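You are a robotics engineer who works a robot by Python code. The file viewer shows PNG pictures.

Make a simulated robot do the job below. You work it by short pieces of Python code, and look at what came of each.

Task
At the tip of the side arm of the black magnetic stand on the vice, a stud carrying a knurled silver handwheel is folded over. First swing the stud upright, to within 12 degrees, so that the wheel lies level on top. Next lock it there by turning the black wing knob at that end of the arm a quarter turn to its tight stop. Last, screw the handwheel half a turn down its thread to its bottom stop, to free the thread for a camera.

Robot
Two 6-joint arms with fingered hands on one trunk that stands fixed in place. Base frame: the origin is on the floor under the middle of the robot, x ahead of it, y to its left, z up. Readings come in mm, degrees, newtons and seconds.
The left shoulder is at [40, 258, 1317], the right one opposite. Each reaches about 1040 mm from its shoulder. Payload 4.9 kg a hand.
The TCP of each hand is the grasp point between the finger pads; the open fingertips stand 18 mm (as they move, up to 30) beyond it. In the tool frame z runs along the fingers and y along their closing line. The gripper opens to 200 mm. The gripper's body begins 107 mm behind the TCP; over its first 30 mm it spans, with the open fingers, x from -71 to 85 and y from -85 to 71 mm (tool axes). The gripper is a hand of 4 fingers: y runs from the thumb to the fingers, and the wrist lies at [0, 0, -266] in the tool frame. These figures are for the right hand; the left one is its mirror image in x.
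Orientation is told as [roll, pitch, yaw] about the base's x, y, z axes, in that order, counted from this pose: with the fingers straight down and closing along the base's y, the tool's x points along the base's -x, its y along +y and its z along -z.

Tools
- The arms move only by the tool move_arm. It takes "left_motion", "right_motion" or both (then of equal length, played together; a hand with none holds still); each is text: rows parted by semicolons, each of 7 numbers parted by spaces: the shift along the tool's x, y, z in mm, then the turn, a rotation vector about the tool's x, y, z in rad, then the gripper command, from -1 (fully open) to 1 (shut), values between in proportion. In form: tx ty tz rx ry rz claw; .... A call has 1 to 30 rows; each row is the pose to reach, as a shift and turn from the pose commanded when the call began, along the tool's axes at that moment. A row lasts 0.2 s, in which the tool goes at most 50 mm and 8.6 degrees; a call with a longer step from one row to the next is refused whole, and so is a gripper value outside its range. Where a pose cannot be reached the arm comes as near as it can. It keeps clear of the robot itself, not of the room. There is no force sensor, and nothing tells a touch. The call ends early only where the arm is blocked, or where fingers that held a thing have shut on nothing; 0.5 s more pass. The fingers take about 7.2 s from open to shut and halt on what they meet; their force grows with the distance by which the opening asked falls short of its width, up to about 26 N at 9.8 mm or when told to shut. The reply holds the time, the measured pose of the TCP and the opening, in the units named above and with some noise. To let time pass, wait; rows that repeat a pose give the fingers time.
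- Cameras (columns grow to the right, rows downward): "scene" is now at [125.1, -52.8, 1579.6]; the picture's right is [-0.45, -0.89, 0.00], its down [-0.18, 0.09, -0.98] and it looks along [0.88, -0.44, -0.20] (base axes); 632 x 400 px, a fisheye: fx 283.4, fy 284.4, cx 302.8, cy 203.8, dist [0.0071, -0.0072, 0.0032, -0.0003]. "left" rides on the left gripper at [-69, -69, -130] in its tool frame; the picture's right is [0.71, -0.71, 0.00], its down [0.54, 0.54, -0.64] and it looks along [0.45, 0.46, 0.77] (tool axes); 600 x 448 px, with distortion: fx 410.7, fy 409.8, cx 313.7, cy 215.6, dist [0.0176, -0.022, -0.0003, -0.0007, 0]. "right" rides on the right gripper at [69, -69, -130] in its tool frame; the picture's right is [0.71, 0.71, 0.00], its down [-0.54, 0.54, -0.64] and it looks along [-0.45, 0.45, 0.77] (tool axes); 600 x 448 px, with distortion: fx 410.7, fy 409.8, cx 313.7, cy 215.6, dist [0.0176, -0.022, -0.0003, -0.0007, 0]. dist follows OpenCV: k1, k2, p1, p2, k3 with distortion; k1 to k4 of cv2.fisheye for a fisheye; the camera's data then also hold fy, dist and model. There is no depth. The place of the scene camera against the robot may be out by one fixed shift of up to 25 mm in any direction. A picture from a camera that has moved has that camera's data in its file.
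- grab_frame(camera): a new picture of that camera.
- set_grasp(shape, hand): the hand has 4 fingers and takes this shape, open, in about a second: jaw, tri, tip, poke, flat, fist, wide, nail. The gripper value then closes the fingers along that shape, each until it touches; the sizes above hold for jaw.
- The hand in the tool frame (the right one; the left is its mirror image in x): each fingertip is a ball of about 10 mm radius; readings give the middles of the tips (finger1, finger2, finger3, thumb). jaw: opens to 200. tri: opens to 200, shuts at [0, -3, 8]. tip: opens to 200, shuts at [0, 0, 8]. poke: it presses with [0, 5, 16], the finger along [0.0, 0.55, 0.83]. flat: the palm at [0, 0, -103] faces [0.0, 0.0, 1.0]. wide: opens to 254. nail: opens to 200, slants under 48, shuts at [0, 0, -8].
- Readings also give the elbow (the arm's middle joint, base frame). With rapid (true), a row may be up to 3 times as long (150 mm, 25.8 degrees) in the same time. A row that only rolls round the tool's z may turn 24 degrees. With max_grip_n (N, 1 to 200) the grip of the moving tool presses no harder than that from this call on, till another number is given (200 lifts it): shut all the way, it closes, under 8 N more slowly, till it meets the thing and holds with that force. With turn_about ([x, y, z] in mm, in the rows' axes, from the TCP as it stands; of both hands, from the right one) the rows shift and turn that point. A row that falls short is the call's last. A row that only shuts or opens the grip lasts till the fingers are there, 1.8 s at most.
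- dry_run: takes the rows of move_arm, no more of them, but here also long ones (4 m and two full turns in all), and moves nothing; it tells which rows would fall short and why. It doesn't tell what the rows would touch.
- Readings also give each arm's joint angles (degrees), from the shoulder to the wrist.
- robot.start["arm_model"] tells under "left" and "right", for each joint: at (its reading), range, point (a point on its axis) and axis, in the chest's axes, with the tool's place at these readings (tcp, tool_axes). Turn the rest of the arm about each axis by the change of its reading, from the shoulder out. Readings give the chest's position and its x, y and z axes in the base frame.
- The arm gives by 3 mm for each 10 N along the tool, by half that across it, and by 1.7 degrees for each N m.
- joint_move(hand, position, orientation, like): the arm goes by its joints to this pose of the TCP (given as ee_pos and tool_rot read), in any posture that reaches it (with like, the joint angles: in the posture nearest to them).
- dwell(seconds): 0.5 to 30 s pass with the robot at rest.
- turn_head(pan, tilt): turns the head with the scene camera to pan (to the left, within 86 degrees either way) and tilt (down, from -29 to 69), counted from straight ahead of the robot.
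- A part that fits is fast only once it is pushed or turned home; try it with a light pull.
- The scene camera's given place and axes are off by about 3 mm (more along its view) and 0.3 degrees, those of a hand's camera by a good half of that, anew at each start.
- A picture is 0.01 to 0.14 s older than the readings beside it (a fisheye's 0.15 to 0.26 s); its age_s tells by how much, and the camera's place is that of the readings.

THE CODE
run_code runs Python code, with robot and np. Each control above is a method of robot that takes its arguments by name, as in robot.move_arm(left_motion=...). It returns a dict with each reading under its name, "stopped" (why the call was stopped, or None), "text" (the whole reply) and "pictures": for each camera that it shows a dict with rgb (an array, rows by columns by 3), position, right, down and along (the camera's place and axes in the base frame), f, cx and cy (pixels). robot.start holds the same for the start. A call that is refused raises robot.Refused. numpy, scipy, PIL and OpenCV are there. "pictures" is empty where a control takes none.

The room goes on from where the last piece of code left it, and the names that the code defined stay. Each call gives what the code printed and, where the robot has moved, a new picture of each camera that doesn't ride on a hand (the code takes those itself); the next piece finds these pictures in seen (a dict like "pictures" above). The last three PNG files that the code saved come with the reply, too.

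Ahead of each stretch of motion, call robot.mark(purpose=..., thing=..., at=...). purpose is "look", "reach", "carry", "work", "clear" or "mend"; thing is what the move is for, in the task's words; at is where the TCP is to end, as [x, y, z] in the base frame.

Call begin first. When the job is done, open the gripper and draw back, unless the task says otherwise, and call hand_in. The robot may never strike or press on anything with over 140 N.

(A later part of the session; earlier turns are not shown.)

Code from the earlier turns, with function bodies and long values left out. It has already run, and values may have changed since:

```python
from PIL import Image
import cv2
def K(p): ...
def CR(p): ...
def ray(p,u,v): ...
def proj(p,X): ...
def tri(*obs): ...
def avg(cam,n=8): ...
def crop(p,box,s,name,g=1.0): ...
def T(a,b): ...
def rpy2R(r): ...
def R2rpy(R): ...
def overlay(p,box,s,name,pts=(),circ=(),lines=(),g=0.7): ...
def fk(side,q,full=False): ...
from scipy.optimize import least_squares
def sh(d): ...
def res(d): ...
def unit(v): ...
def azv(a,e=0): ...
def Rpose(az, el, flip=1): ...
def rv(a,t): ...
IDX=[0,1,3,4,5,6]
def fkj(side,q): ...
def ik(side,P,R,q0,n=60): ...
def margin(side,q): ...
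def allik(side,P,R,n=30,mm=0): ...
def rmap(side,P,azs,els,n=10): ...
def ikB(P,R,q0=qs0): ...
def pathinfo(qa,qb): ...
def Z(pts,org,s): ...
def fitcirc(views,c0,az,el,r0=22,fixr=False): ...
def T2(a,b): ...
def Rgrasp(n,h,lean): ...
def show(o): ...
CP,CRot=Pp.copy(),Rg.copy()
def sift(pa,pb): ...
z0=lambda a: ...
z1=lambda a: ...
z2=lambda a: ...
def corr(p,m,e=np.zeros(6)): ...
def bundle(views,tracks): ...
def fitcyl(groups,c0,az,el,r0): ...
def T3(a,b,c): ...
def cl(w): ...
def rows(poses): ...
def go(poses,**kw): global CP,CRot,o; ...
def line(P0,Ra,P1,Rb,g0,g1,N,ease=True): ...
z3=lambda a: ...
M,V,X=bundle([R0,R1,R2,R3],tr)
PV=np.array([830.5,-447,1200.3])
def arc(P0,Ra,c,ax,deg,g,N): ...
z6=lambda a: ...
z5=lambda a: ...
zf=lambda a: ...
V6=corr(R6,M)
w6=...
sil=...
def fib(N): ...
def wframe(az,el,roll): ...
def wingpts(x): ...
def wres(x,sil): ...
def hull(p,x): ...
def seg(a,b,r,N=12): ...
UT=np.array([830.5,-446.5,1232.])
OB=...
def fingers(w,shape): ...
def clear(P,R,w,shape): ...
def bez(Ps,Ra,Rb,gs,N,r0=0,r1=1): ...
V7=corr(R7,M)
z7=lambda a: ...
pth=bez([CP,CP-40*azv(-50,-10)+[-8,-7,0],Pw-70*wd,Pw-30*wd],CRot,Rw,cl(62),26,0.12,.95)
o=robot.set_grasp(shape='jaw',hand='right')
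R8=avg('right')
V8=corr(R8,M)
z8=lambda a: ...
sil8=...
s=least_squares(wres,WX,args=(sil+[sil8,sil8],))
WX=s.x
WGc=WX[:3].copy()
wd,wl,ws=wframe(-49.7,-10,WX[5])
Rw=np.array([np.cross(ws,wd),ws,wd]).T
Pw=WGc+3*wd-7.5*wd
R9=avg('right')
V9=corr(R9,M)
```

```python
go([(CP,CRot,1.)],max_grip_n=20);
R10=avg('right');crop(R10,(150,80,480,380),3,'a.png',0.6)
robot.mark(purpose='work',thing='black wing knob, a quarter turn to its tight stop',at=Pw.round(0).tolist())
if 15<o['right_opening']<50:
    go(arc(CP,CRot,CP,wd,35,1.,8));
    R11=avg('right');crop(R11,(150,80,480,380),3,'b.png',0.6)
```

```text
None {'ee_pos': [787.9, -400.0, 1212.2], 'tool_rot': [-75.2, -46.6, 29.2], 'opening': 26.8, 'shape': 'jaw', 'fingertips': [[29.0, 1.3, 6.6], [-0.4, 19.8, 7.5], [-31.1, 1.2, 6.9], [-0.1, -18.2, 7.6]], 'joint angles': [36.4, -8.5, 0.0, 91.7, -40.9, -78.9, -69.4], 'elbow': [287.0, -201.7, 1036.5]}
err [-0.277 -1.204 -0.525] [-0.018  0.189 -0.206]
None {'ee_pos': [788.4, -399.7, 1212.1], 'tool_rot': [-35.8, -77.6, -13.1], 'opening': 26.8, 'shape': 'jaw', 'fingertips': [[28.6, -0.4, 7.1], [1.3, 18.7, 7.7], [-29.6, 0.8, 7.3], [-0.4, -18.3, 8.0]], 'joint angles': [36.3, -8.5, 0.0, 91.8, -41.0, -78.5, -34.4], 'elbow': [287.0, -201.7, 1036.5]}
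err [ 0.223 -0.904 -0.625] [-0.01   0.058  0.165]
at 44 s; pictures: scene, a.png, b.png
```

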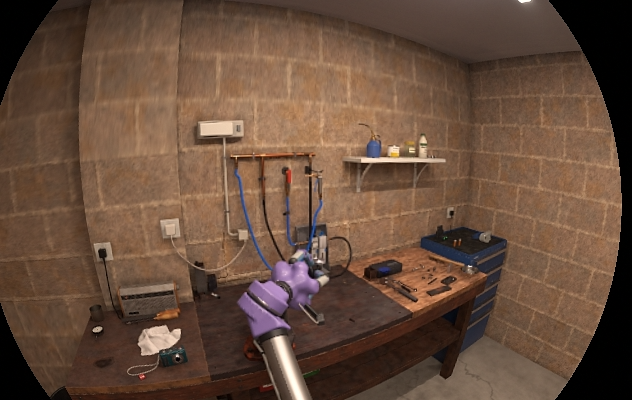

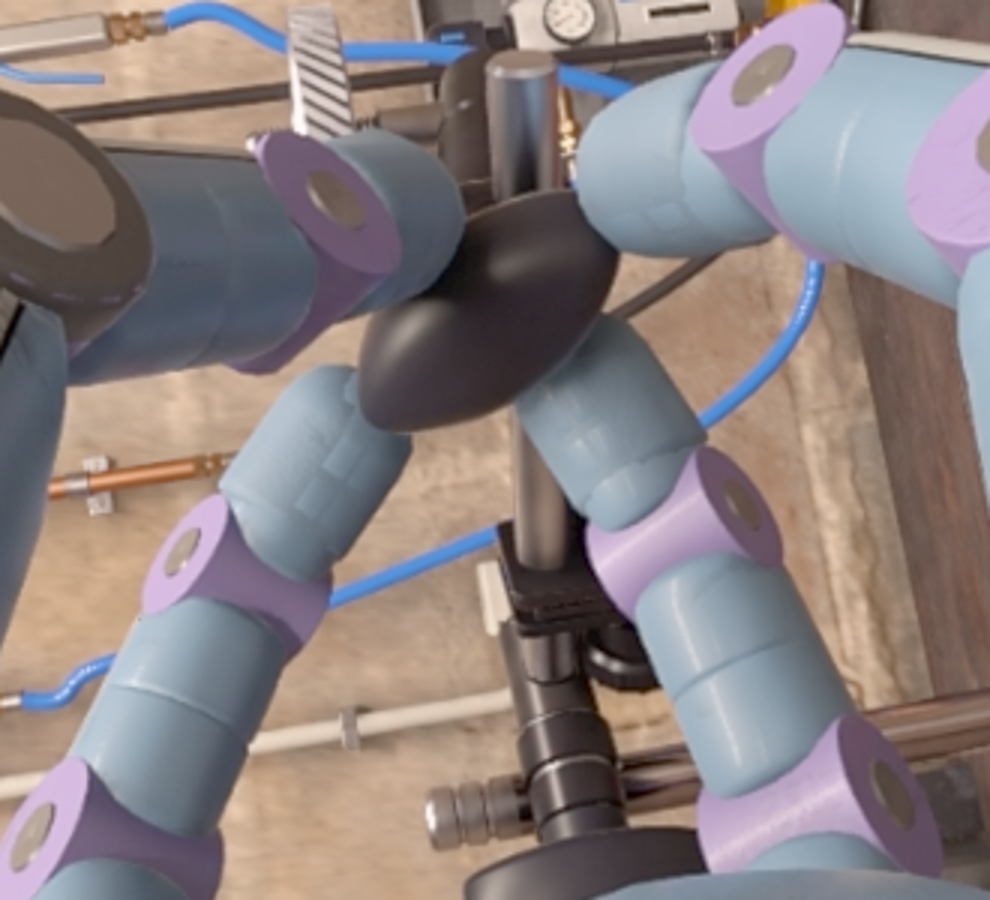

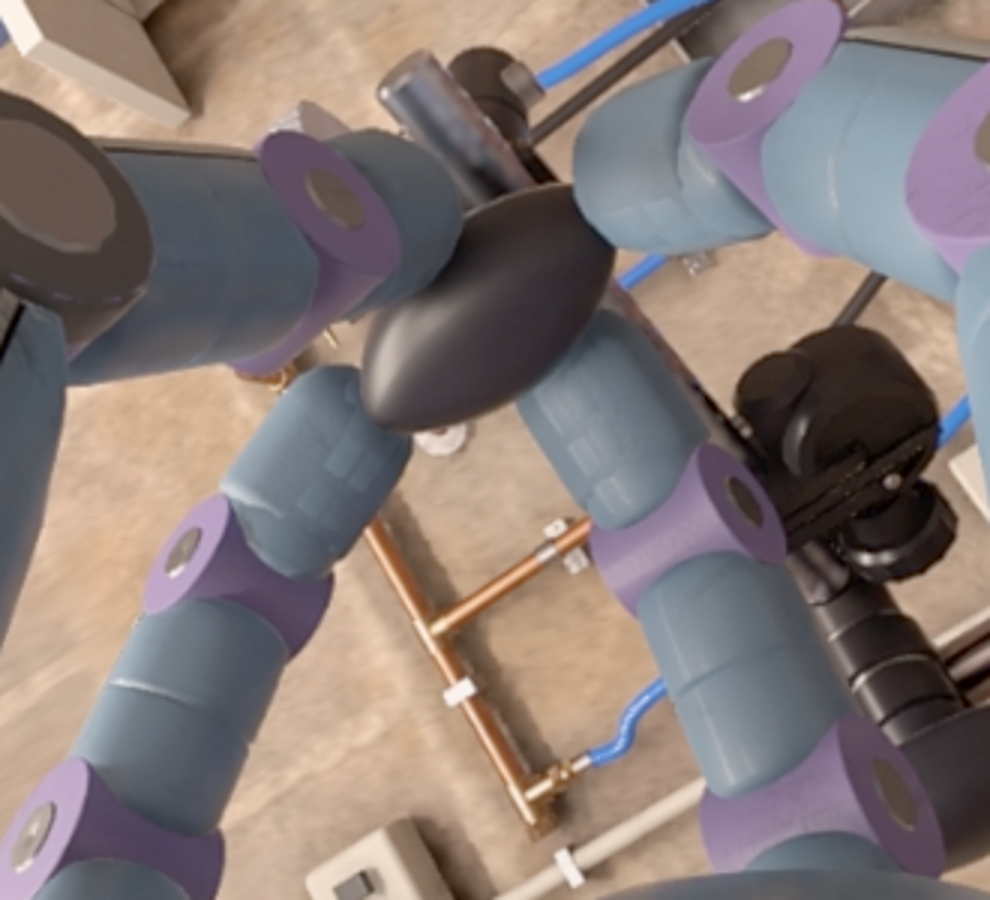

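```python
go(arc(CP,CRot,CP,wd,58,1.,13));
R12=avg('right');crop(R12,(150,80,480,380),3,'a.png',0.6)
def strip(ps,box,s,name,g=0.6):
    ims=[Image.fromarray((255*(p['rgb']/255.)**g).astype(np.uint8)).crop(box) for p in ps];w,h=ims[0].size
    out=Image.new('RGB',(w*s*len(ps),h*s))
    for i,im in enumerate(ims):out.paste(im.resize((w*s,h*s),Image.BICUBIC),(i*w*s,0))
    out.save(name)
strip([R10,R12],(255,125,375,240),6,'b.png')
```

```text
None {'ee_pos': [788.2, -398.3, 1212.2], 'tool_rot': [77.2, -39.0, -131.6], 'opening': 26.9, 'shape': 'jaw', 'fingertips': [[28.9, -0.9, 6.3], [0.8, 17.9, 8.8], [-29.5, -0.3, 7.1], [-0.4, -18.3, 8.0]], 'joint angles': [36.4, -8.5, 0.0, 91.5, -41.2, -78.5, 23.4], 'elbow': [287.0, -201.7, 1036.5]}
err [ 0.023  0.496 -0.525] [-0.339  0.267  0.037]
at 48 s; pictures: scene, a.png, b.png
```

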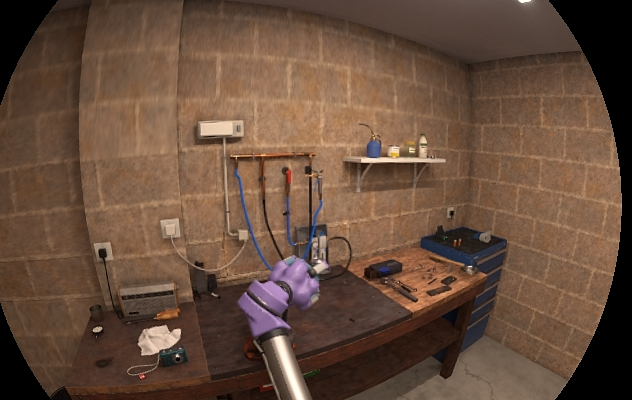

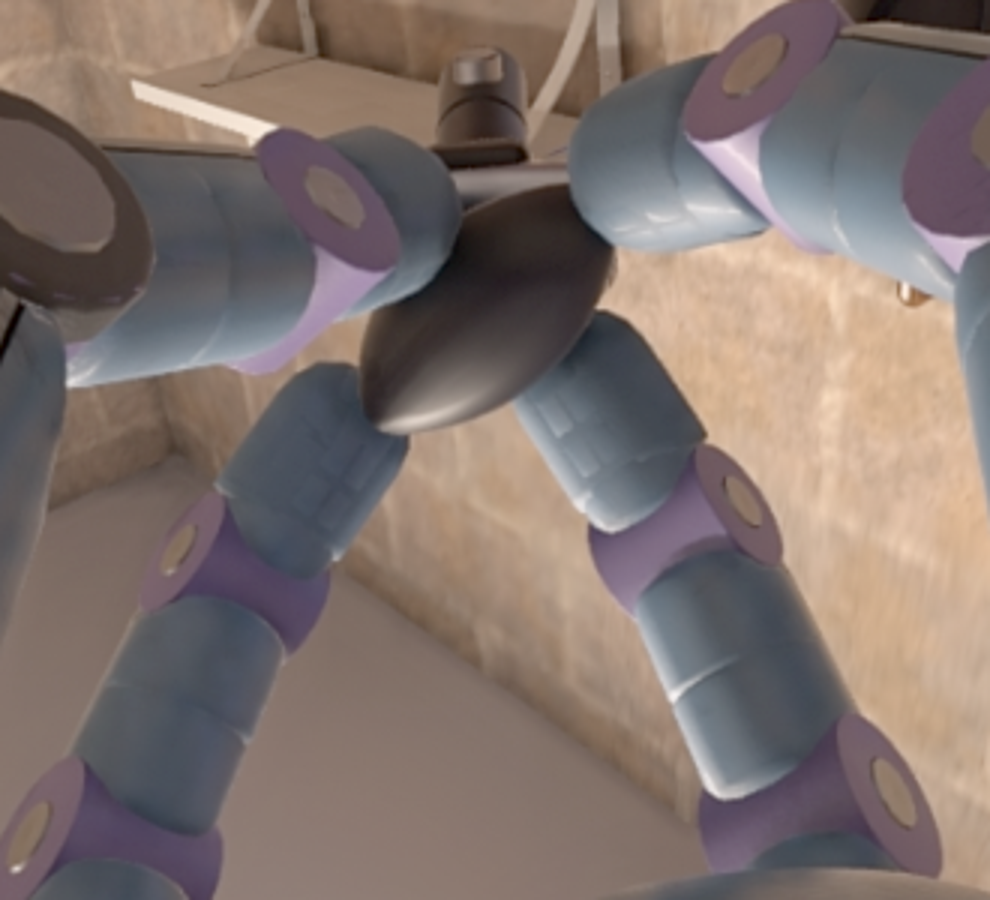

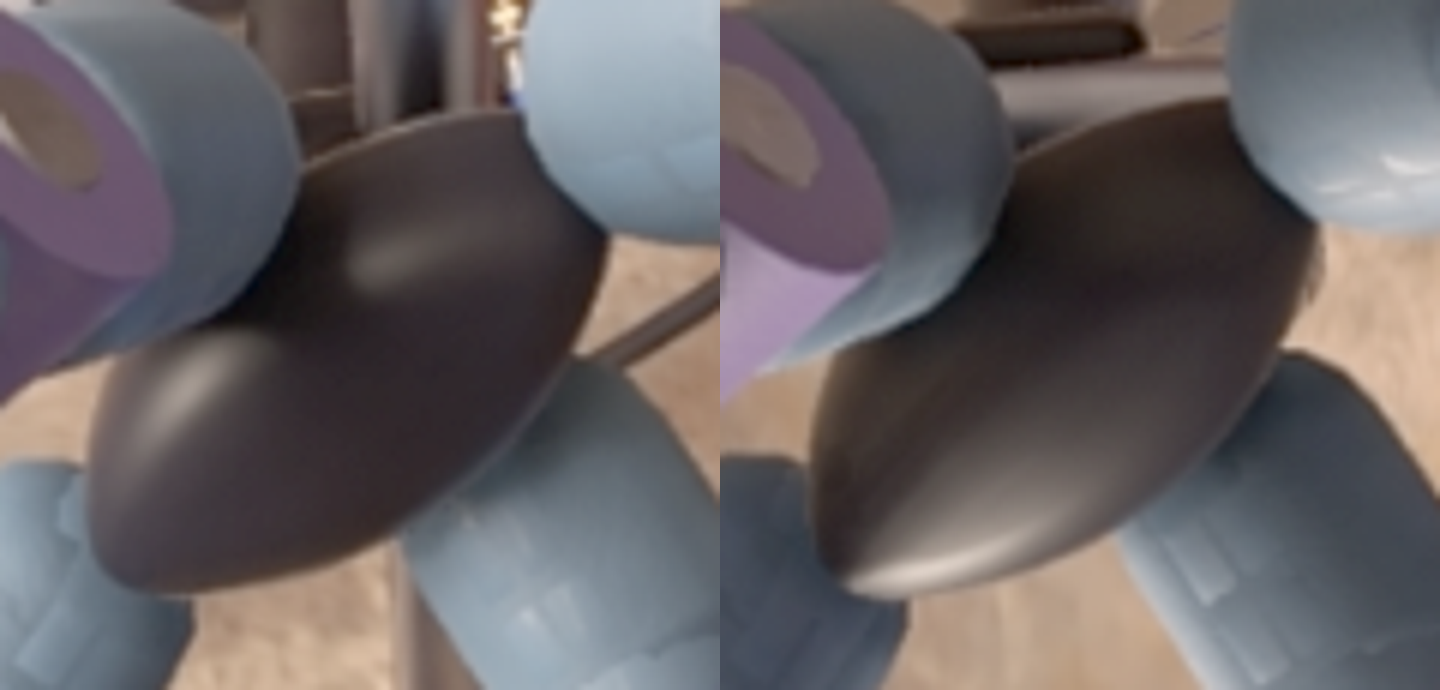

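```python
go(arc(CP,CRot,CP,wd,6,1.,3));
R13=avg('right')
strip([R12,R13],(255,125,375,240),6,'b.png')
```

```text
None {'ee_pos': [788.5, -398.9, 1210.3], 'tool_rot': [77.8, -32.9, -133.0], 'opening': 25.9, 'shape': 'jaw', 'fingertips': [[27.1, -2.0, 7.1], [0.7, 18.7, 7.5], [-16.1, -12.8, -0.2], [-0.4, -17.1, 7.5]], 'joint angles': [36.4, -8.6, 0.0, 91.3, -41.2, -78.7, 29.7], 'elbow': [284.0, -199.8, 1038.0]}
err [ 0.323 -0.104 -2.425] [0.027 0.309 0.041]
at 49 s; pictures: scene, b.png
```

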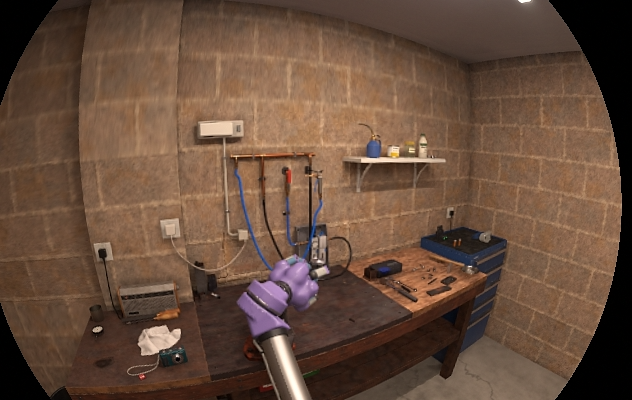

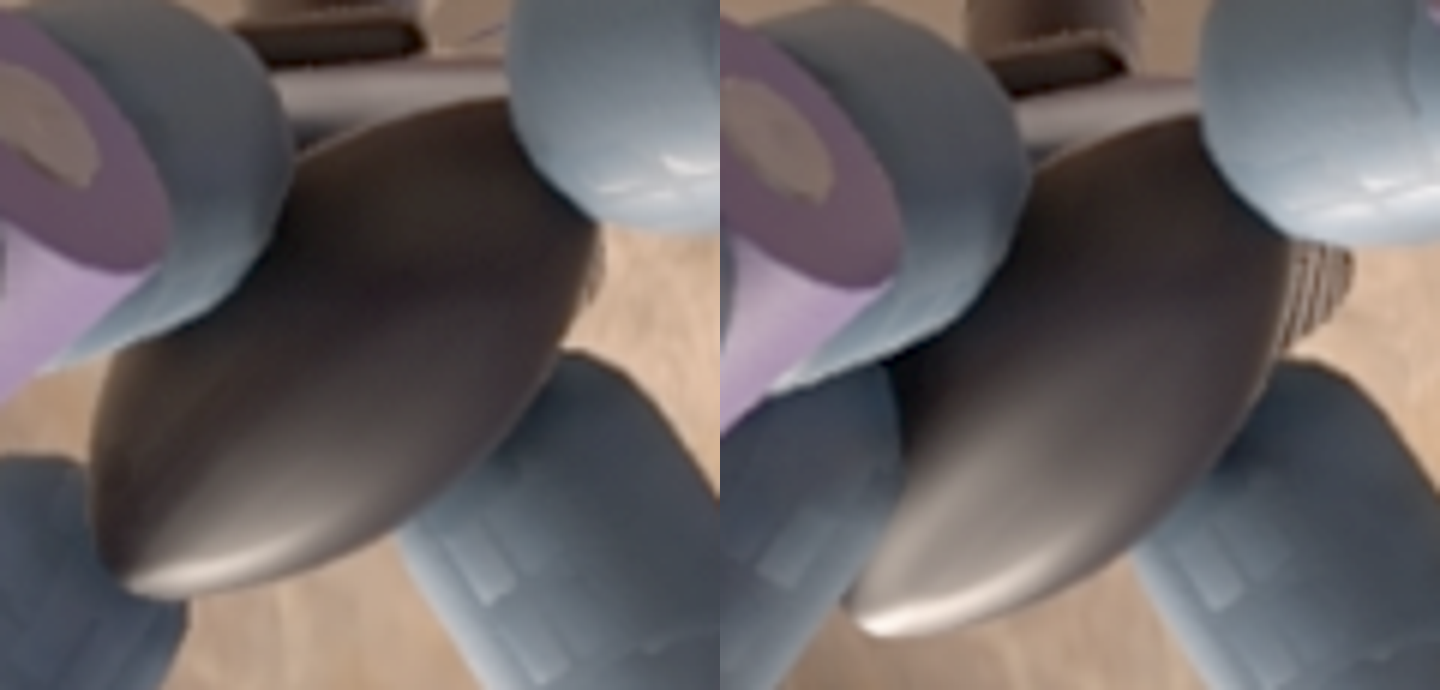

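```python
zs=lambda a,k=0:Z(np.array(a,float)-[720*k,0],(255,125),6)
def fitroll(p,pts,r0):
    def mk(x):
        y=WX.copy();y[:3]+=x[0]*p['right']+x[1]*p['down'];y[5]=x[2];return y
    def res(x):
        h=proj(p,hull(p,mk(x))).astype(np.float32)*10
        return np.array([cv2.pointPolygonTest(h,(float(u*10),float(v*10)),True)/10 for u,v in pts])
    def jac(x): return np.array([(res(x+d)-res(x-d))/2/np.linalg.norm(d) for d in np.diag([.1,.1,.5])]).T
    s=least_squares(res,[0,0,r0],jac=jac);return s.x,np.sqrt((s.fun**2).mean())
e10=zs([(310,160),(400,125),(500,110),(608,245),(585,330),(520,420),(400,530),(290,578),(170,596),(115,575),(90,500),(105,380)])
e12=zs([(305,157),(400,118),(495,98),(596,232),(565,335),(500,440),(400,530),(290,580),(165,600),(120,580),(90,490),(105,365)])
e13=zs([(1040,175),(1110,135),(1190,114),(1290,250),(1280,345),(1220,460),(1130,555),(1020,615),(890,637),(855,625)],1)
print(fitroll(corr(R10,M),e10,-42),fitroll(corr(R12,M),e12,48),fitroll(corr(R13,M),e13,48))
crop(R13,(150,80,480,380),3,'a.png',0.6)
```

```text
(array([  0.116,  -0.967, -42.792]), np.float64(1.1706409283774208)) (array([ 1.218, -0.267, 47.448]), np.float64(0.8184006847351614)) (array([ 0.911,  0.165, 46.28 ]), np.float64(1.1234018514387132))
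at 49 s; pictures: a.png
```

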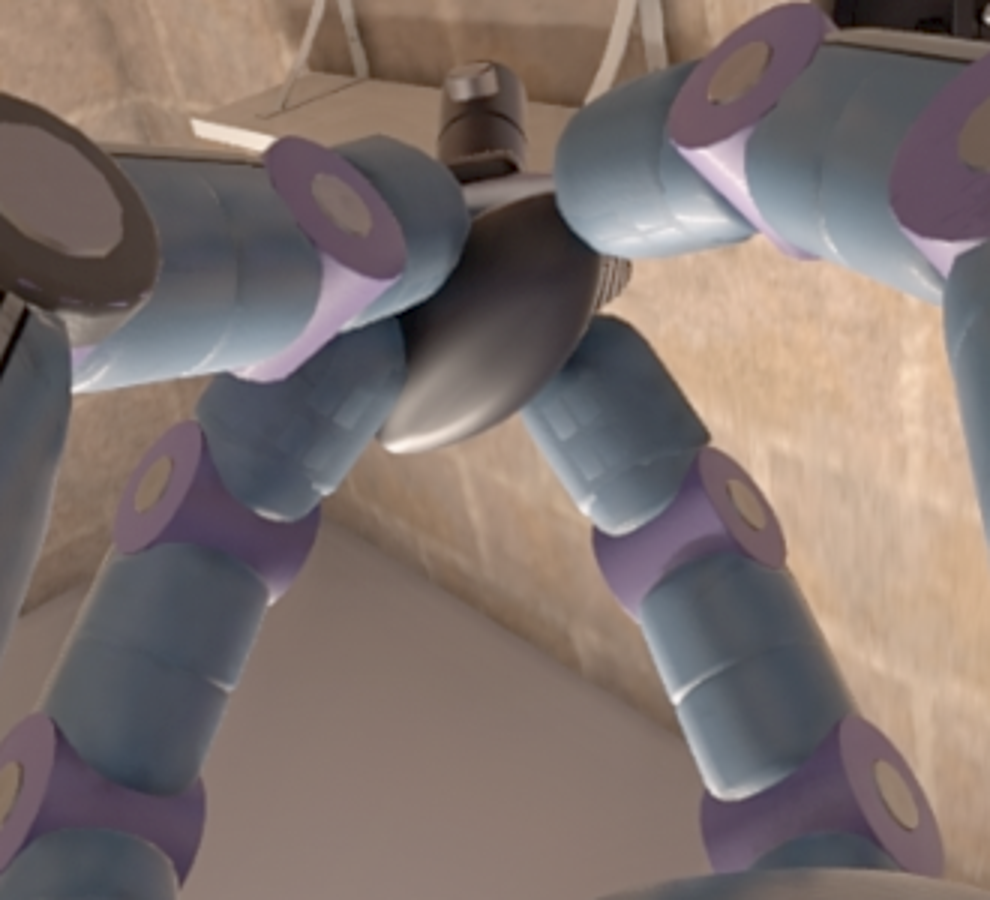

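```python
Pb=CP-35*wd
robot.mark(purpose='clear',thing='black wing knob',at=Pb.round(0).tolist())
P0_,R0_=CP.copy(),CRot.copy()
go([(P0_-d*wd,rv(wd,np.radians(a))@R0_,cl(75)) for d,a in((0,2),(.5,5),(3,8),(9,10),(17,11),(26,11),(32,11),(35,11))]);
R14=avg('right');V14=corr(R14,M);y=WX.copy();y[5]=47.4
overlay(V14,(220,40,400,220),6,'a.png',lines=[hull(V14,y)],g=0.6)
```

```text
None {'ee_pos': [766.2, -372.0, 1217.5], 'tool_rot': [79.1, -22.2, -135.6], 'opening': 74.8, 'shape': 'jaw', 'fingertips': [[46.3, 0.0, 8.6], [-0.1, 47.7, 7.9], [-46.7, 0.0, 8.1], [-1.0, -46.4, 8.0]], 'joint angles': [34.1, -13.4, 0.0, 95.9, -44.9, -78.9, 38.3], 'elbow': [270.6, -171.3, 1036.8]}
err [ 0.317  0.508 -1.303] [-0.121  0.271 -0.011]
at 51 s; pictures: scene, a.png
```

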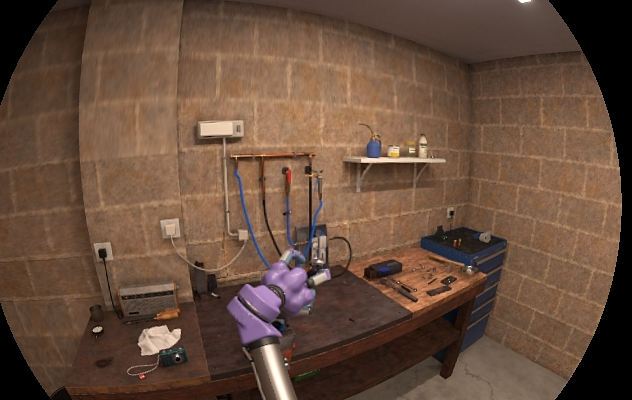

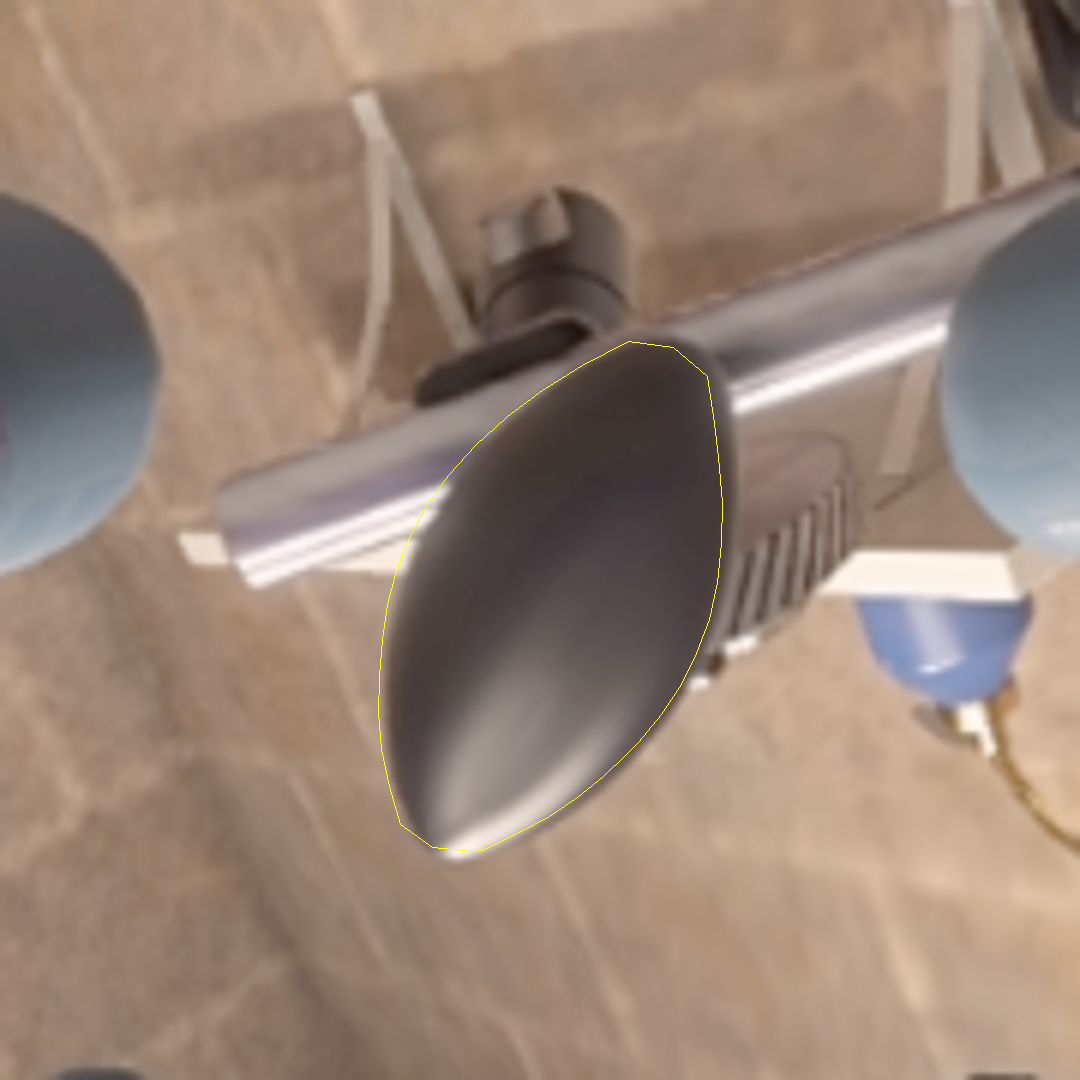

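```python
e14=Z([(650,334),(700,342),(728,385),(740,480),(730,590),(690,690),(600,785),(500,850),(450,860),(410,830),(388,740),(395,630),(440,510),(520,410),(590,360)],(220,40),6)
print(fitroll(V14,e14,47),fitroll(V8,sil8[1],-42))
wd_,wl,ws=wframe(-49.7,-10,47.4)
OB['wing']=seg(WGc-15*wl,WGc+15*wl,7.5)+seg(WGc-4*ws,WGc+4*ws,7.5,3)
OB['post']=seg([871,-332,1056],[875,-329,1228],7,40)
UC=np.array([830.7,-446.8,1227.8]);EL=57
def wp(az,back=0,el=EL):
    R=Rpose(az,el);return UC-(7.5+back)*R[:,2],R
q=np.array([71,8,0,58,29,-129,-14.])
for az in range(-75,41,10):
    P,R=wp(az);q1=ikB(P,R,q);q=q if q1 is None else q1;print(az,None if q1 is None else q[IDX].round(0),clear(P,R,60,'tip'))
Pm,Rm=wp(-20,85,48);print(Pm,clear(Pm,Rm,200,'tip'),clear(Pm,Rm,200,'jaw'))
p1=bez([CP,CP-15*wd+[0,0,45],Pm],CRot,Rm,cl(150),16);q=np.array(o['right_joint angles'])
for k,(P,R,g) in enumerate(p1):
    q=ikB(P,R,q)
    if k%2:print(k,P.round(0),q[IDX].round(0),min(clear(P,R,min(150,75+5.6*k),'jaw').values()))
Pg,Rg2=wp(27)
p2=bez([Pm,wp(20,75)[0],Pg+[0,0,25]-20*Rg2[:,2],Pg],Rm,Rg2,cl(60),27,0,.85)
for k,(P,R,g) in enumerate(p2):
    q=ikB(P,R,q)
    if k%2==0:print(k,P.round(0),q[IDX].round(0),clear(P,R,max(60,200-5.5*k),'tip'))
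```

```text
(array([ 1.061, -0.205, 47.77 ]), np.float64(1.0289714791585463)) (array([  0.453,  -0.546, -43.119]), np.float64(0.7269813212417767))
-75 [  87.    3.   25.   12. -124.   16.] {'wheel': 6, 'sleeve': 24, 'wing': 24, 'rod': 19, 'post': 56, 'pknob': 35, 'fine': 35, 'base': 90}
-65 [  79.    4.   42.   17. -128.    6.] {'wheel': 6, 'sleeve': 26, 'wing': 32, 'rod': 24, 'post': 56, 'pknob': 49, 'fine': 28, 'base': 100}
-55 [  74.    6.   52.   23. -129.   -4.] {'wheel': 6, 'sleeve': 28, 'wing': 39, 'rod': 29, 'post': 51, 'pknob': 45, 'fine': 22, 'base': 111}
-45 [  71.    8.   59.   28. -128.  -14.] {'wheel': 6, 'sleeve': 29, 'wing': 45, 'rod': 32, 'post': 49, 'pknob': 44, 'fine': 17, 'base': 124}
-35 [  69.   10.   63.   35. -128.  -23.] {'wheel': 6, 'sleeve': 28, 'wing': 43, 'rod': 27, 'post': 51, 'pknob': 45, 'fine': 13, 'base': 136}
-25 [  67.   13.   66.   42. -127.  -32.] {'wheel': 6, 'sleeve': 25, 'wing': 36, 'rod': 22, 'post': 55, 'pknob': 46, 'fine': 10, 'base': 148}
-15 [  67.   16.   67.   50. -127.  -40.] {'wheel': 6, 'sleeve': 22, 'wing': 29, 'rod': 18, 'post': 61, 'pknob': 48, 'fine': 8, 'base': 154}
-5 [  67.   18.   67.   57. -126.  -49.] {'wheel': 6, 'sleeve': 18, 'wing': 23, 'rod': 15, 'post': 66, 'pknob': 51, 'fine': 8, 'base': 154}
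5 [  67.   20.   64.   64. -125.  -59.] {'wheel': 6, 'sleeve': 13, 'wing': 17, 'rod': 13, 'post': 74, 'pknob': 56, 'fine': 11, 'base': 155}
15 [  69.   22.   60.   70. -125.  -68.] {'wheel': 6, 'sleeve': 9, 'wing': 12, 'rod': 12, 'post': 79, 'pknob': 61, 'fine': 15, 'base': 157}
25 [  72.   23.   54.   75. -126.  -79.] {'wheel': 6, 'sleeve': 4, 'wing': 8, 'rod': 11, 'post': 85, 'pknob': 67, 'fine': 20, 'base': 159}
35 [  76.   24.   46.   78. -126.  -90.] {'wheel': 6, 'sleeve': 2, 'wing': 5, 'rod': 11, 'post': 91, 'pknob': 74, 'fine': 26, 'base': 162}
[ 772.538 -425.631 1296.541] {'wheel': 107, 'sleeve': 100, 'wing': 91, 'rod': 92, 'post': 69, 'pknob': 66, 'fine': 75, 'base': 207} {'wheel': 105, 'sleeve': 79, 'wing': 65, 'rod': 77, 'post': 69, 'pknob': 66, 'fine': 75, 'base': 199}
1 [ 765. -372. 1223.] [ 34. -13.  98. -42. -79.  33.] 25
3 [ 764. -371. 1233.] [ 34. -11. 102. -31. -82.  19.] 34
5 [ 762. -373. 1247.] [ 37.  -7. 105. -14. -90.   3.] 37
7 [ 763. -380. 1262.] [  41.    1.  106.    6. -104.   -8.] 39
9 [ 765. -392. 1276.] [  48.    8.  103.   27. -118.  -15.] 44
11 [ 768. -407. 1287.] [  54.   12.   96.   42. -129.  -21.] 42
13 [ 771. -420. 1294.] [  59.   14.   90.   50. -136.  -25.] 46
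15 [ 773. -426. 1297.] [  61.   15.   88.   53. -138.  -27.] 48
0 [ 773. -426. 1297.] [  61.   15.   87.   53. -138.  -28.] {'wheel': 107, 'sleeve': 100, 'wing': 91, 'rod': 92, 'post': 70, 'pknob': 66, 'fine': 74, 'base': 207}
2 [ 774. -429. 1297.] [  61.   16.   87.   55. -138.  -29.] {'wheel': 101, 'sleeve': 94, 'wing': 85, 'rod': 91, 'post': 72, 'pknob': 69, 'fine': 72, 'base': 208}
4 [ 777. -434. 1296.] [  62.   18.   85.   58. -137.  -32.] {'wheel': 94, 'sleeve': 87, 'wing': 79, 'rod': 88, 'post': 75, 'pknob': 73, 'fine': 69, 'base': 208}
6 [ 781. -440. 1295.] [  63.   20.   83.   62. -135.  -37.] {'wheel': 87, 'sleeve': 80, 'wing': 71, 'rod': 85, 'post': 79, 'pknob': 78, 'fine': 67, 'base': 208}
8 [ 787. -446. 1293.] [  64.   21.   80.   66. -134.  -42.] {'wheel': 79, 'sleeve': 72, 'wing': 64, 'rod': 81, 'post': 83, 'pknob': 82, 'fine': 64, 'base': 207}
10 [ 793. -450. 1289.] [  66.   23.   76.   70. -132.  -49.] {'wheel': 71, 'sleeve': 64, 'wing': 55, 'rod': 75, 'post': 86, 'pknob': 85, 'fine': 61, 'base': 204}
12 [ 800. -452. 1283.] [  67.   24.   71.   73. -131.  -56.] {'wheel': 62, 'sleeve': 55, 'wing': 46, 'rod': 67, 'post': 87, 'pknob': 87, 'fine': 56, 'base': 200}
14 [ 807. -453. 1276.] [  69.   24.   66.   75. -130.  -63.] {'wheel': 52, 'sleeve': 45, 'wing': 37, 'rod': 59, 'post': 88, 'pknob': 88, 'fine': 50, 'base': 195}
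16 [ 813. -453. 1267.] [  71.   24.   61.   76. -129.  -69.] {'wheel': 42, 'sleeve': 35, 'wing': 27, 'rod': 49, 'post': 87, 'pknob': 86, 'fine': 44, 'base': 188}
18 [ 819. -452. 1258.] [  73.   24.   57.   77. -129.  -74.] {'wheel': 33, 'sleeve': 25, 'wing': 18, 'rod': 38, 'post': 86, 'pknob': 81, 'fine': 37, 'base': 180}
20 [ 823. -451. 1249.] [  73.   24.   54.   77. -128.  -78.] {'wheel': 24, 'sleeve': 16, 'wing': 11, 'rod': 28, 'post': 85, 'pknob': 76, 'fine': 30, 'base': 172}
22 [ 825. -450. 1241.] [  73.   24.   53.   76. -127.  -80.] {'wheel': 16, 'sleeve': 9, 'wing': 6, 'rod': 19, 'post': 84, 'pknob': 72, 'fine': 24, 'base': 165}
24 [ 827. -449. 1236.] [  73.   24.   53.   76. -126.  -81.] {'wheel': 10, 'sleeve': 5, 'wing': 6, 'rod': 13, 'post': 85, 'pknob': 69, 'fine': 21, 'base': 161}
26 [ 827. -449. 1234.] [  73.   24.   53.   76. -126.  -81.] {'wheel': 6, 'sleeve': 4, 'wing': 7, 'rod': 11, 'post': 86, 'pknob': 68, 'fine': 21, 'base': 160}
at 51 s; pictures: none, as the robot has not moved
```

```python
EL=53;UC=np.array([830.7,-446.8,1228.3])
q=np.array([71,8,0,58,29,-129,-14.])
print([ikB(*wp(az),q)[IDX].round(0) for az in(-75,-25,22)])
Pg,Rg2=wp(21)
robot.mark(purpose='reach',thing='knurled silver handwheel',at=Pg.round(0).tolist())
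print(robot.dry_run(right_motion=rows(p1))['text'])
go(p1)
assert o['stopped'] is None
o=robot.set_grasp(shape='tip',hand='right')
R15=avg('right');V15=corr(R15,M);overlay(V15,(200,0,560,240),3.5,'a.png',pts=[PV,PV+[0,0,42],[785.5,-436,1201]],circ=[(UT,[0,0,1],22)],lines=[hull(V15,y)],g=0.6)
```

```text
[array([  88.,    3.,   25.,   12., -124.,   16.]), array([  67.,   13.,   66.,   42., -127.,  -32.]), array([  71.,   23.,   56.,   73., -125.,  -75.])]
every row is in reach
right fingertips at the last pose, as now bent (base frame): [[745.0, -416.0, 1259.0], [794.0, -383.0, 1291.0], [810.0, -439.0, 1322.0], [761.0, -472.0, 1291.0]]
Traceback (most recent call last):
  File "code41", line 8, in <module>
    go(p1)
    ~~^^^^
  File "code23", line 11, in go
    o=robot.move_arm(right_motion=rows(poses),**kw)
Refused: row 8 steps farther than a row can; nothing moved
at 51 s; pictures: scene
```

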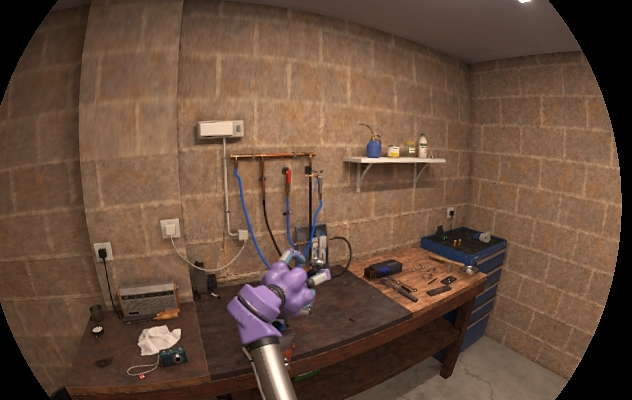

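```python
def wp(az,back=0,el=53):
    R=Rpose(az,el);return UC-(7.5+back)*R[:,2],R
print([ikB(*wp(az),q)[IDX].round(0) for az in(-75,-25,22)])
Pg,Rg2=wp(21)
p1=bez([CP,CP-15*wd+[0,0,45],Pm],CRot,Rm,cl(140),19)
go(p1)
assert o['stopped'] is None
o=robot.set_grasp(shape='tip',hand='right')
R15=avg('right');V15=corr(R15,M);overlay(V15,(200,0,560,240),3.5,'a.png',pts=[PV,PV+[0,0,42],[785.5,-436,1201]],circ=[(UT,[0,0,1],22)],lines=[hull(V15,y)],g=0.6)
```

```text
[array([  84.,    2.,   31.,    8., -125.,   15.]), array([  64.,   13.,   71.,   40., -124.,  -33.]), array([  68.,   25.,   61.,   76., -122.,  -76.])]
None {'ee_pos': [772.6, -426.9, 1297.4], 'tool_rot': [0.0, -42.0, -20.2], 'opening': 139.3, 'shape': 'jaw', 'fingertips': [[79.1, -0.2, 8.0], [1.3, 79.3, 8.0], [-78.7, 0.0, 8.2], [-0.1, -79.2, 9.2]], 'joint angles': [61.2, 14.6, 0.0, 87.5, 52.7, -137.8, -27.5], 'elbow': [372.4, -350.7, 1175.5]}
err [ 0.062 -1.269  0.859] [ 0.  -0.  -0.2]
at 56 s; pictures: scene, a.png
```

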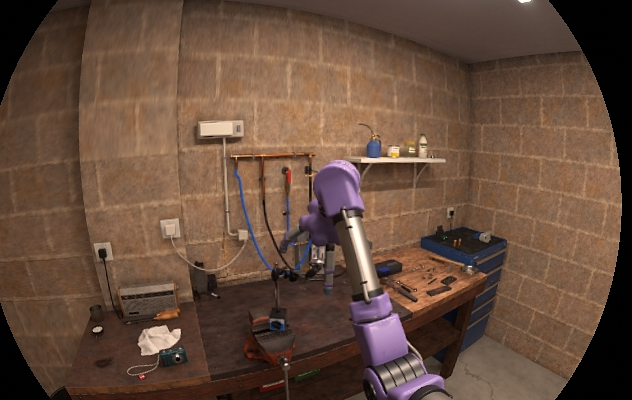

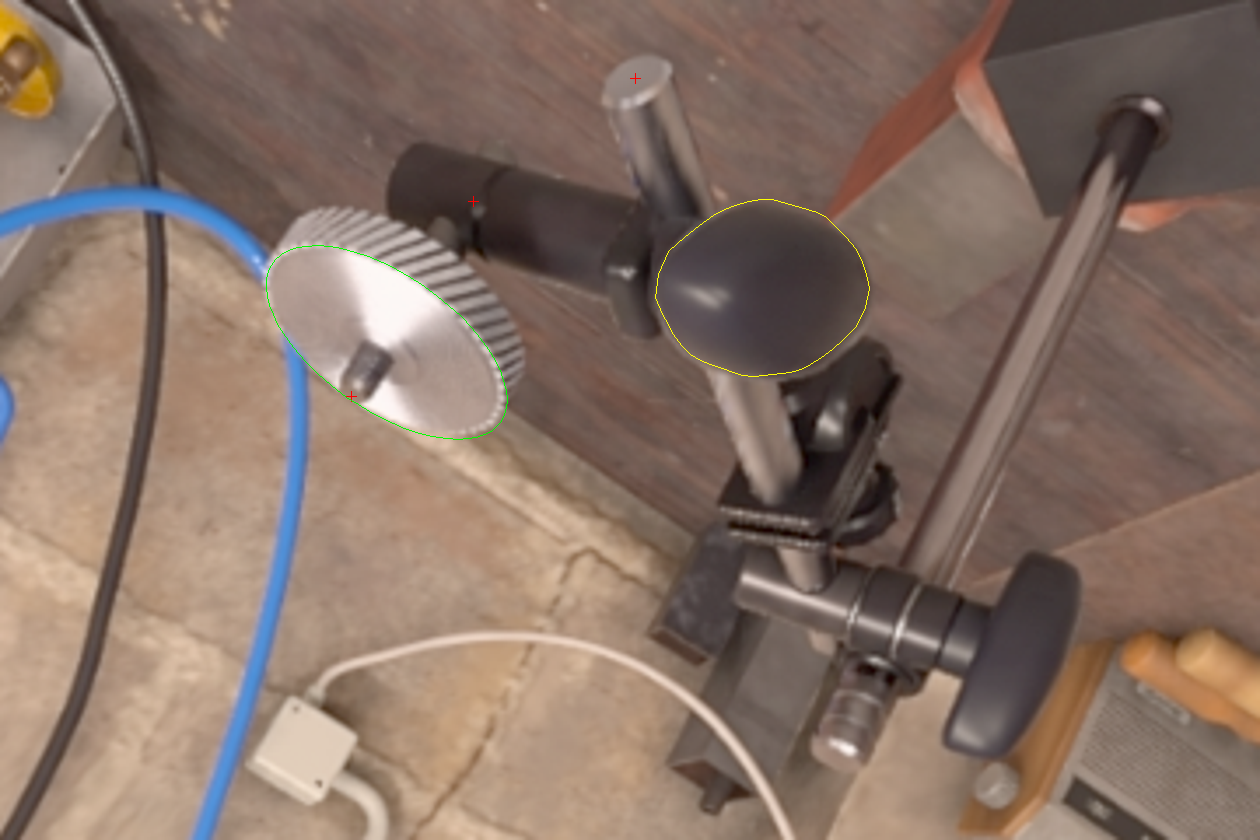

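```python
w7=z7([(287,300),(300,265),(350,250),(420,267),(490,310),(545,370),(560,420),(540,458),(490,465),(420,440),(350,395),(305,345)])
w15=z7([(265,285),(277,255),(320,243),(385,262),(450,305),(497,365),(507,405),(490,433),(450,439),(390,420),(320,375),(280,325)])
w8=z8([(105,68),(218,697)])
print(fitcirc([(V6,w6),(V7,w7),(V15,w15),(V8,w8)],UT,120,88,22))
print(tri((V7,*z7((392,412))),(V15,*z7((354,390))),(V6,*z6((344,523)))), tri((V8,*z8((158,382))),(V7,*z7((424,357))),(V15,*z7((386,341)))))
p2=bez([CP,wp(15,75)[0],Pg+[0,0,25]-20*Rg2[:,2],Pg],CRot,Rg2,cl(60),27,0,.85)
go(p2)
R16=avg('right');V16=corr(R16,M)
tp=CP+np.array(o['right_fingertips'])@CRot.T
overlay(V16,(170,60,520,320),3.5,'a.png',pts=[UC],circ=[(UT,[0,0,1],22)]+[(t,t-V16['position'],10) for t in tp[[1,3]]],lines=[hull(V16,y)],g=0.6)
```

```text
(array([ 830.657, -447.168, 1231.973,   46.727,   89.614,   22.218]), np.float64(0.630515687413331))
(array([ 829.787, -447.127, 1241.606]), [0.3, 0.2, 0.4]) (array([ 828.428, -447.314, 1231.482]), [1.0, 0.6, 0.5])
None {'ee_pos': [826.4, -448.3, 1234.0], 'tool_rot': [-0.1, -37.0, 20.9], 'opening': 60.4, 'shape': 'tip', 'fingertips': [[146.3, 0.6, -12.3], [0.1, 39.3, 7.8], [-145.3, -0.4, -13.5], [-0.2, -39.4, 8.9]], 'joint angles': [67.1, 24.7, 0.0, 61.6, 74.8, -121.3, -75.4], 'elbow': [366.5, -414.8, 1214.1]}
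err [-0.086  0.118 -0.29 ] [-0.075 -0.029 -0.16 ]
at 62 s; pictures: scene, a.png
```

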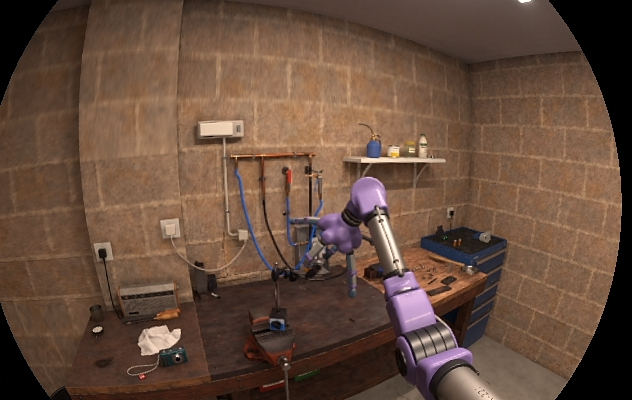

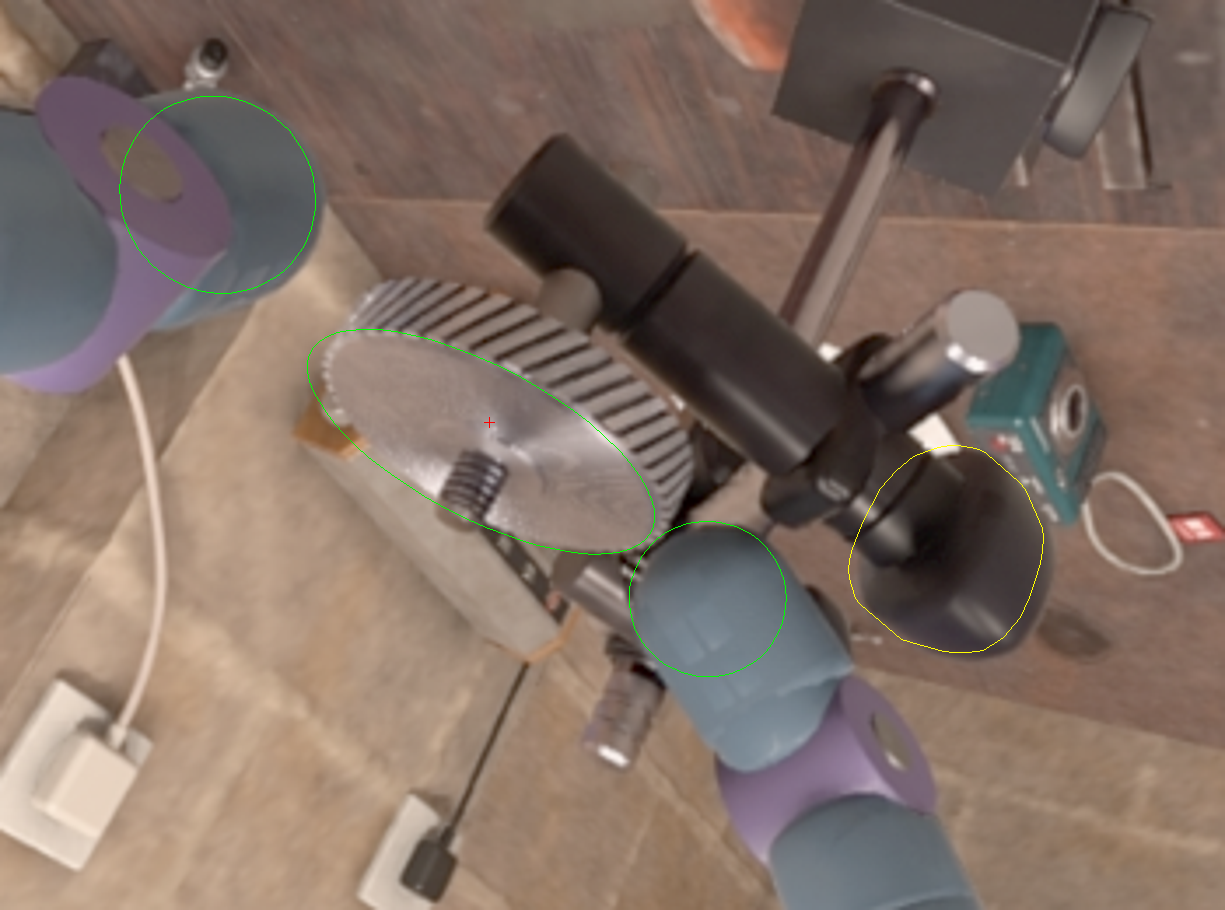

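```python
UC=np.array([830.3,-446.3,1228.0]);Pg,Rg2=wp(21)
go(line(CP,CRot,Pg,Rg2,cl(58),cl(48),3)+[(Pg,Rg2,1.)],max_grip_n=14);
R17=avg('right');V17=corr(R17,M)
def unwrap(p,c,az0,span=60,r=22.2):
    a=np.arange(az0-span,az0+span,.1);zz=np.arange(3,-11,-.1)
    X=c+np.stack([np.outer(np.ones_like(zz),r*np.cos(np.radians(a))),np.outer(np.ones_like(zz),r*np.sin(np.radians(a))),np.outer(zz,np.ones_like(a))],-1)
    uv=proj(p,X.reshape(-1,3)).reshape(len(zz),len(a),2).astype(np.float32)
    return cv2.remap(p['rgb'],uv[...,0],uv[...,1],cv2.INTER_CUBIC),a
d=V16['position']-UT;a0=np.degrees(np.arctan2(d[1],d[0]))
im,a=unwrap(V16,UT+[-.9,1,0],a0);Image.fromarray(im).save('b.png')
sg=im[65:70].mean((0,2));sg-=sg.mean()
print(sorted([(round(abs((sg*np.exp(1j*N*np.radians(a))).mean()),1),N) for N in range(30,70)])[-4:])
crop(R17,(170,60,520,320),3.5 and 3,'a.png',0.6)
```

```text
None {'ee_pos': [826.8, -447.5, 1233.9], 'tool_rot': [0.0, -37.0, 20.9], 'opening': 45.3, 'shape': 'tip', 'fingertips': [[129.7, -0.2, -0.7], [-0.4, 25.7, 6.2], [-130.0, -0.8, -0.4], [0.3, -28.6, 6.0]], 'joint angles': [66.9, 24.8, 0.0, 61.9, 75.0, -121.4, -75.2], 'elbow': [367.0, -414.1, 1216.0]}
err [ 0.714  0.418 -0.09 ] [-0.   0.  -0.1]
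[(np.float64(9.7), 45), (np.float64(12.7), 48), (np.float64(14.4), 46), (np.float64(15.6), 47)]
at 64 s; pictures: scene, b.png, a.png
```

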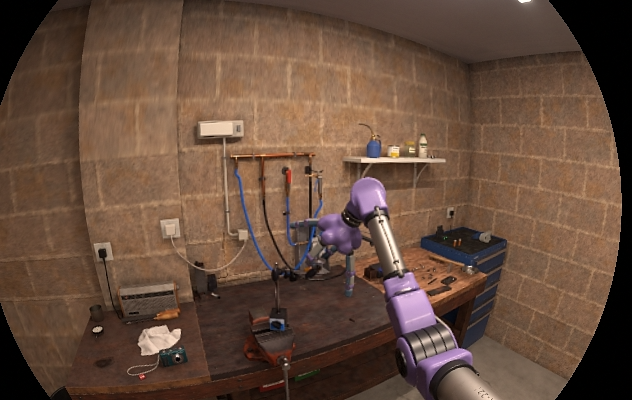

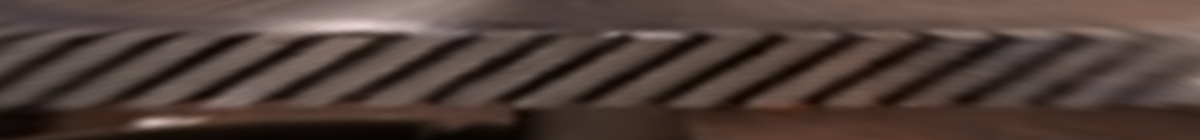

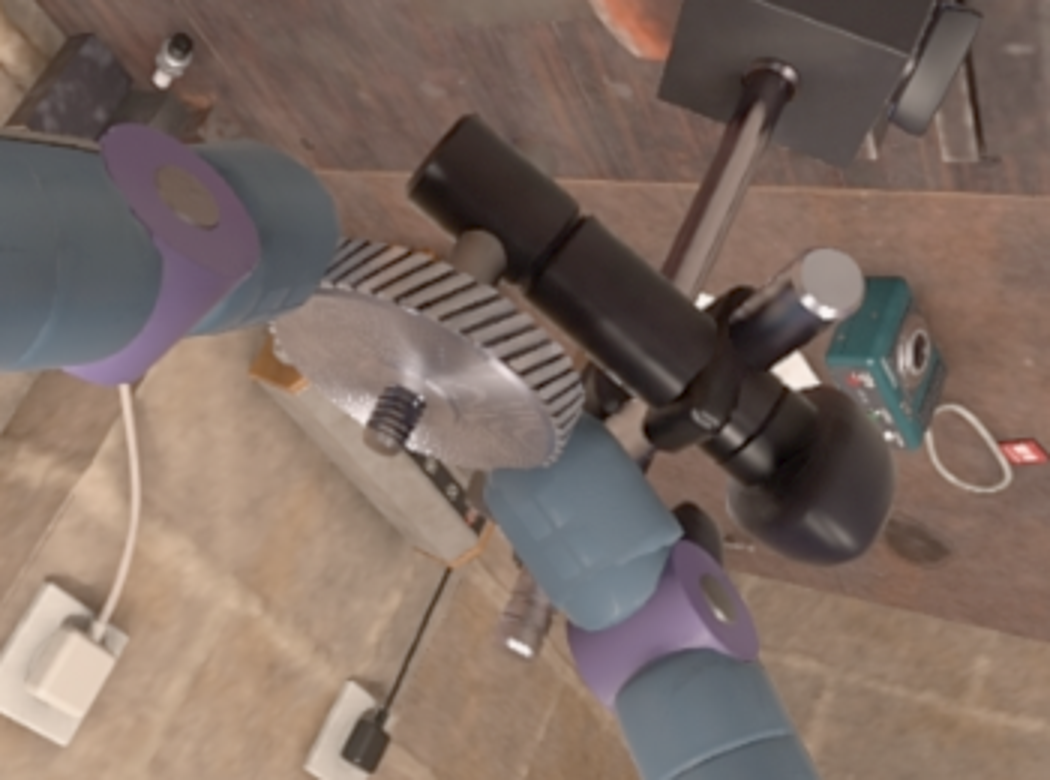

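```python
robot.mark(purpose='work',thing='handwheel, screwed half a turn down its thread',at=wp(-73)[0].round(0).tolist())
go(arc(CP,CRot,UC,[0,0,1],-26.25,1.,7));
R18=avg('right');strip([R17,R18],(245,115,385,230),5,'a.png')
```

```text
None {'ee_pos': [826.3, -446.3, 1234.1], 'tool_rot': [0.0, -37.3, -5.4], 'opening': 44.4, 'shape': 'tip', 'fingertips': [[116.7, 0.1, 6.9], [-0.4, 25.7, 6.2], [-117.2, -0.1, 5.9], [0.3, -28.6, 6.0]], 'joint angles': [62.6, 19.2, 0.0, 72.2, 56.1, -121.6, -50.2], 'elbow': [366.6, -381.9, 1183.5]}
err [ 0.495 -0.413  0.11 ] [-0.028 -0.299 -0.15 ]
at 66 s; pictures: scene, a.png
```

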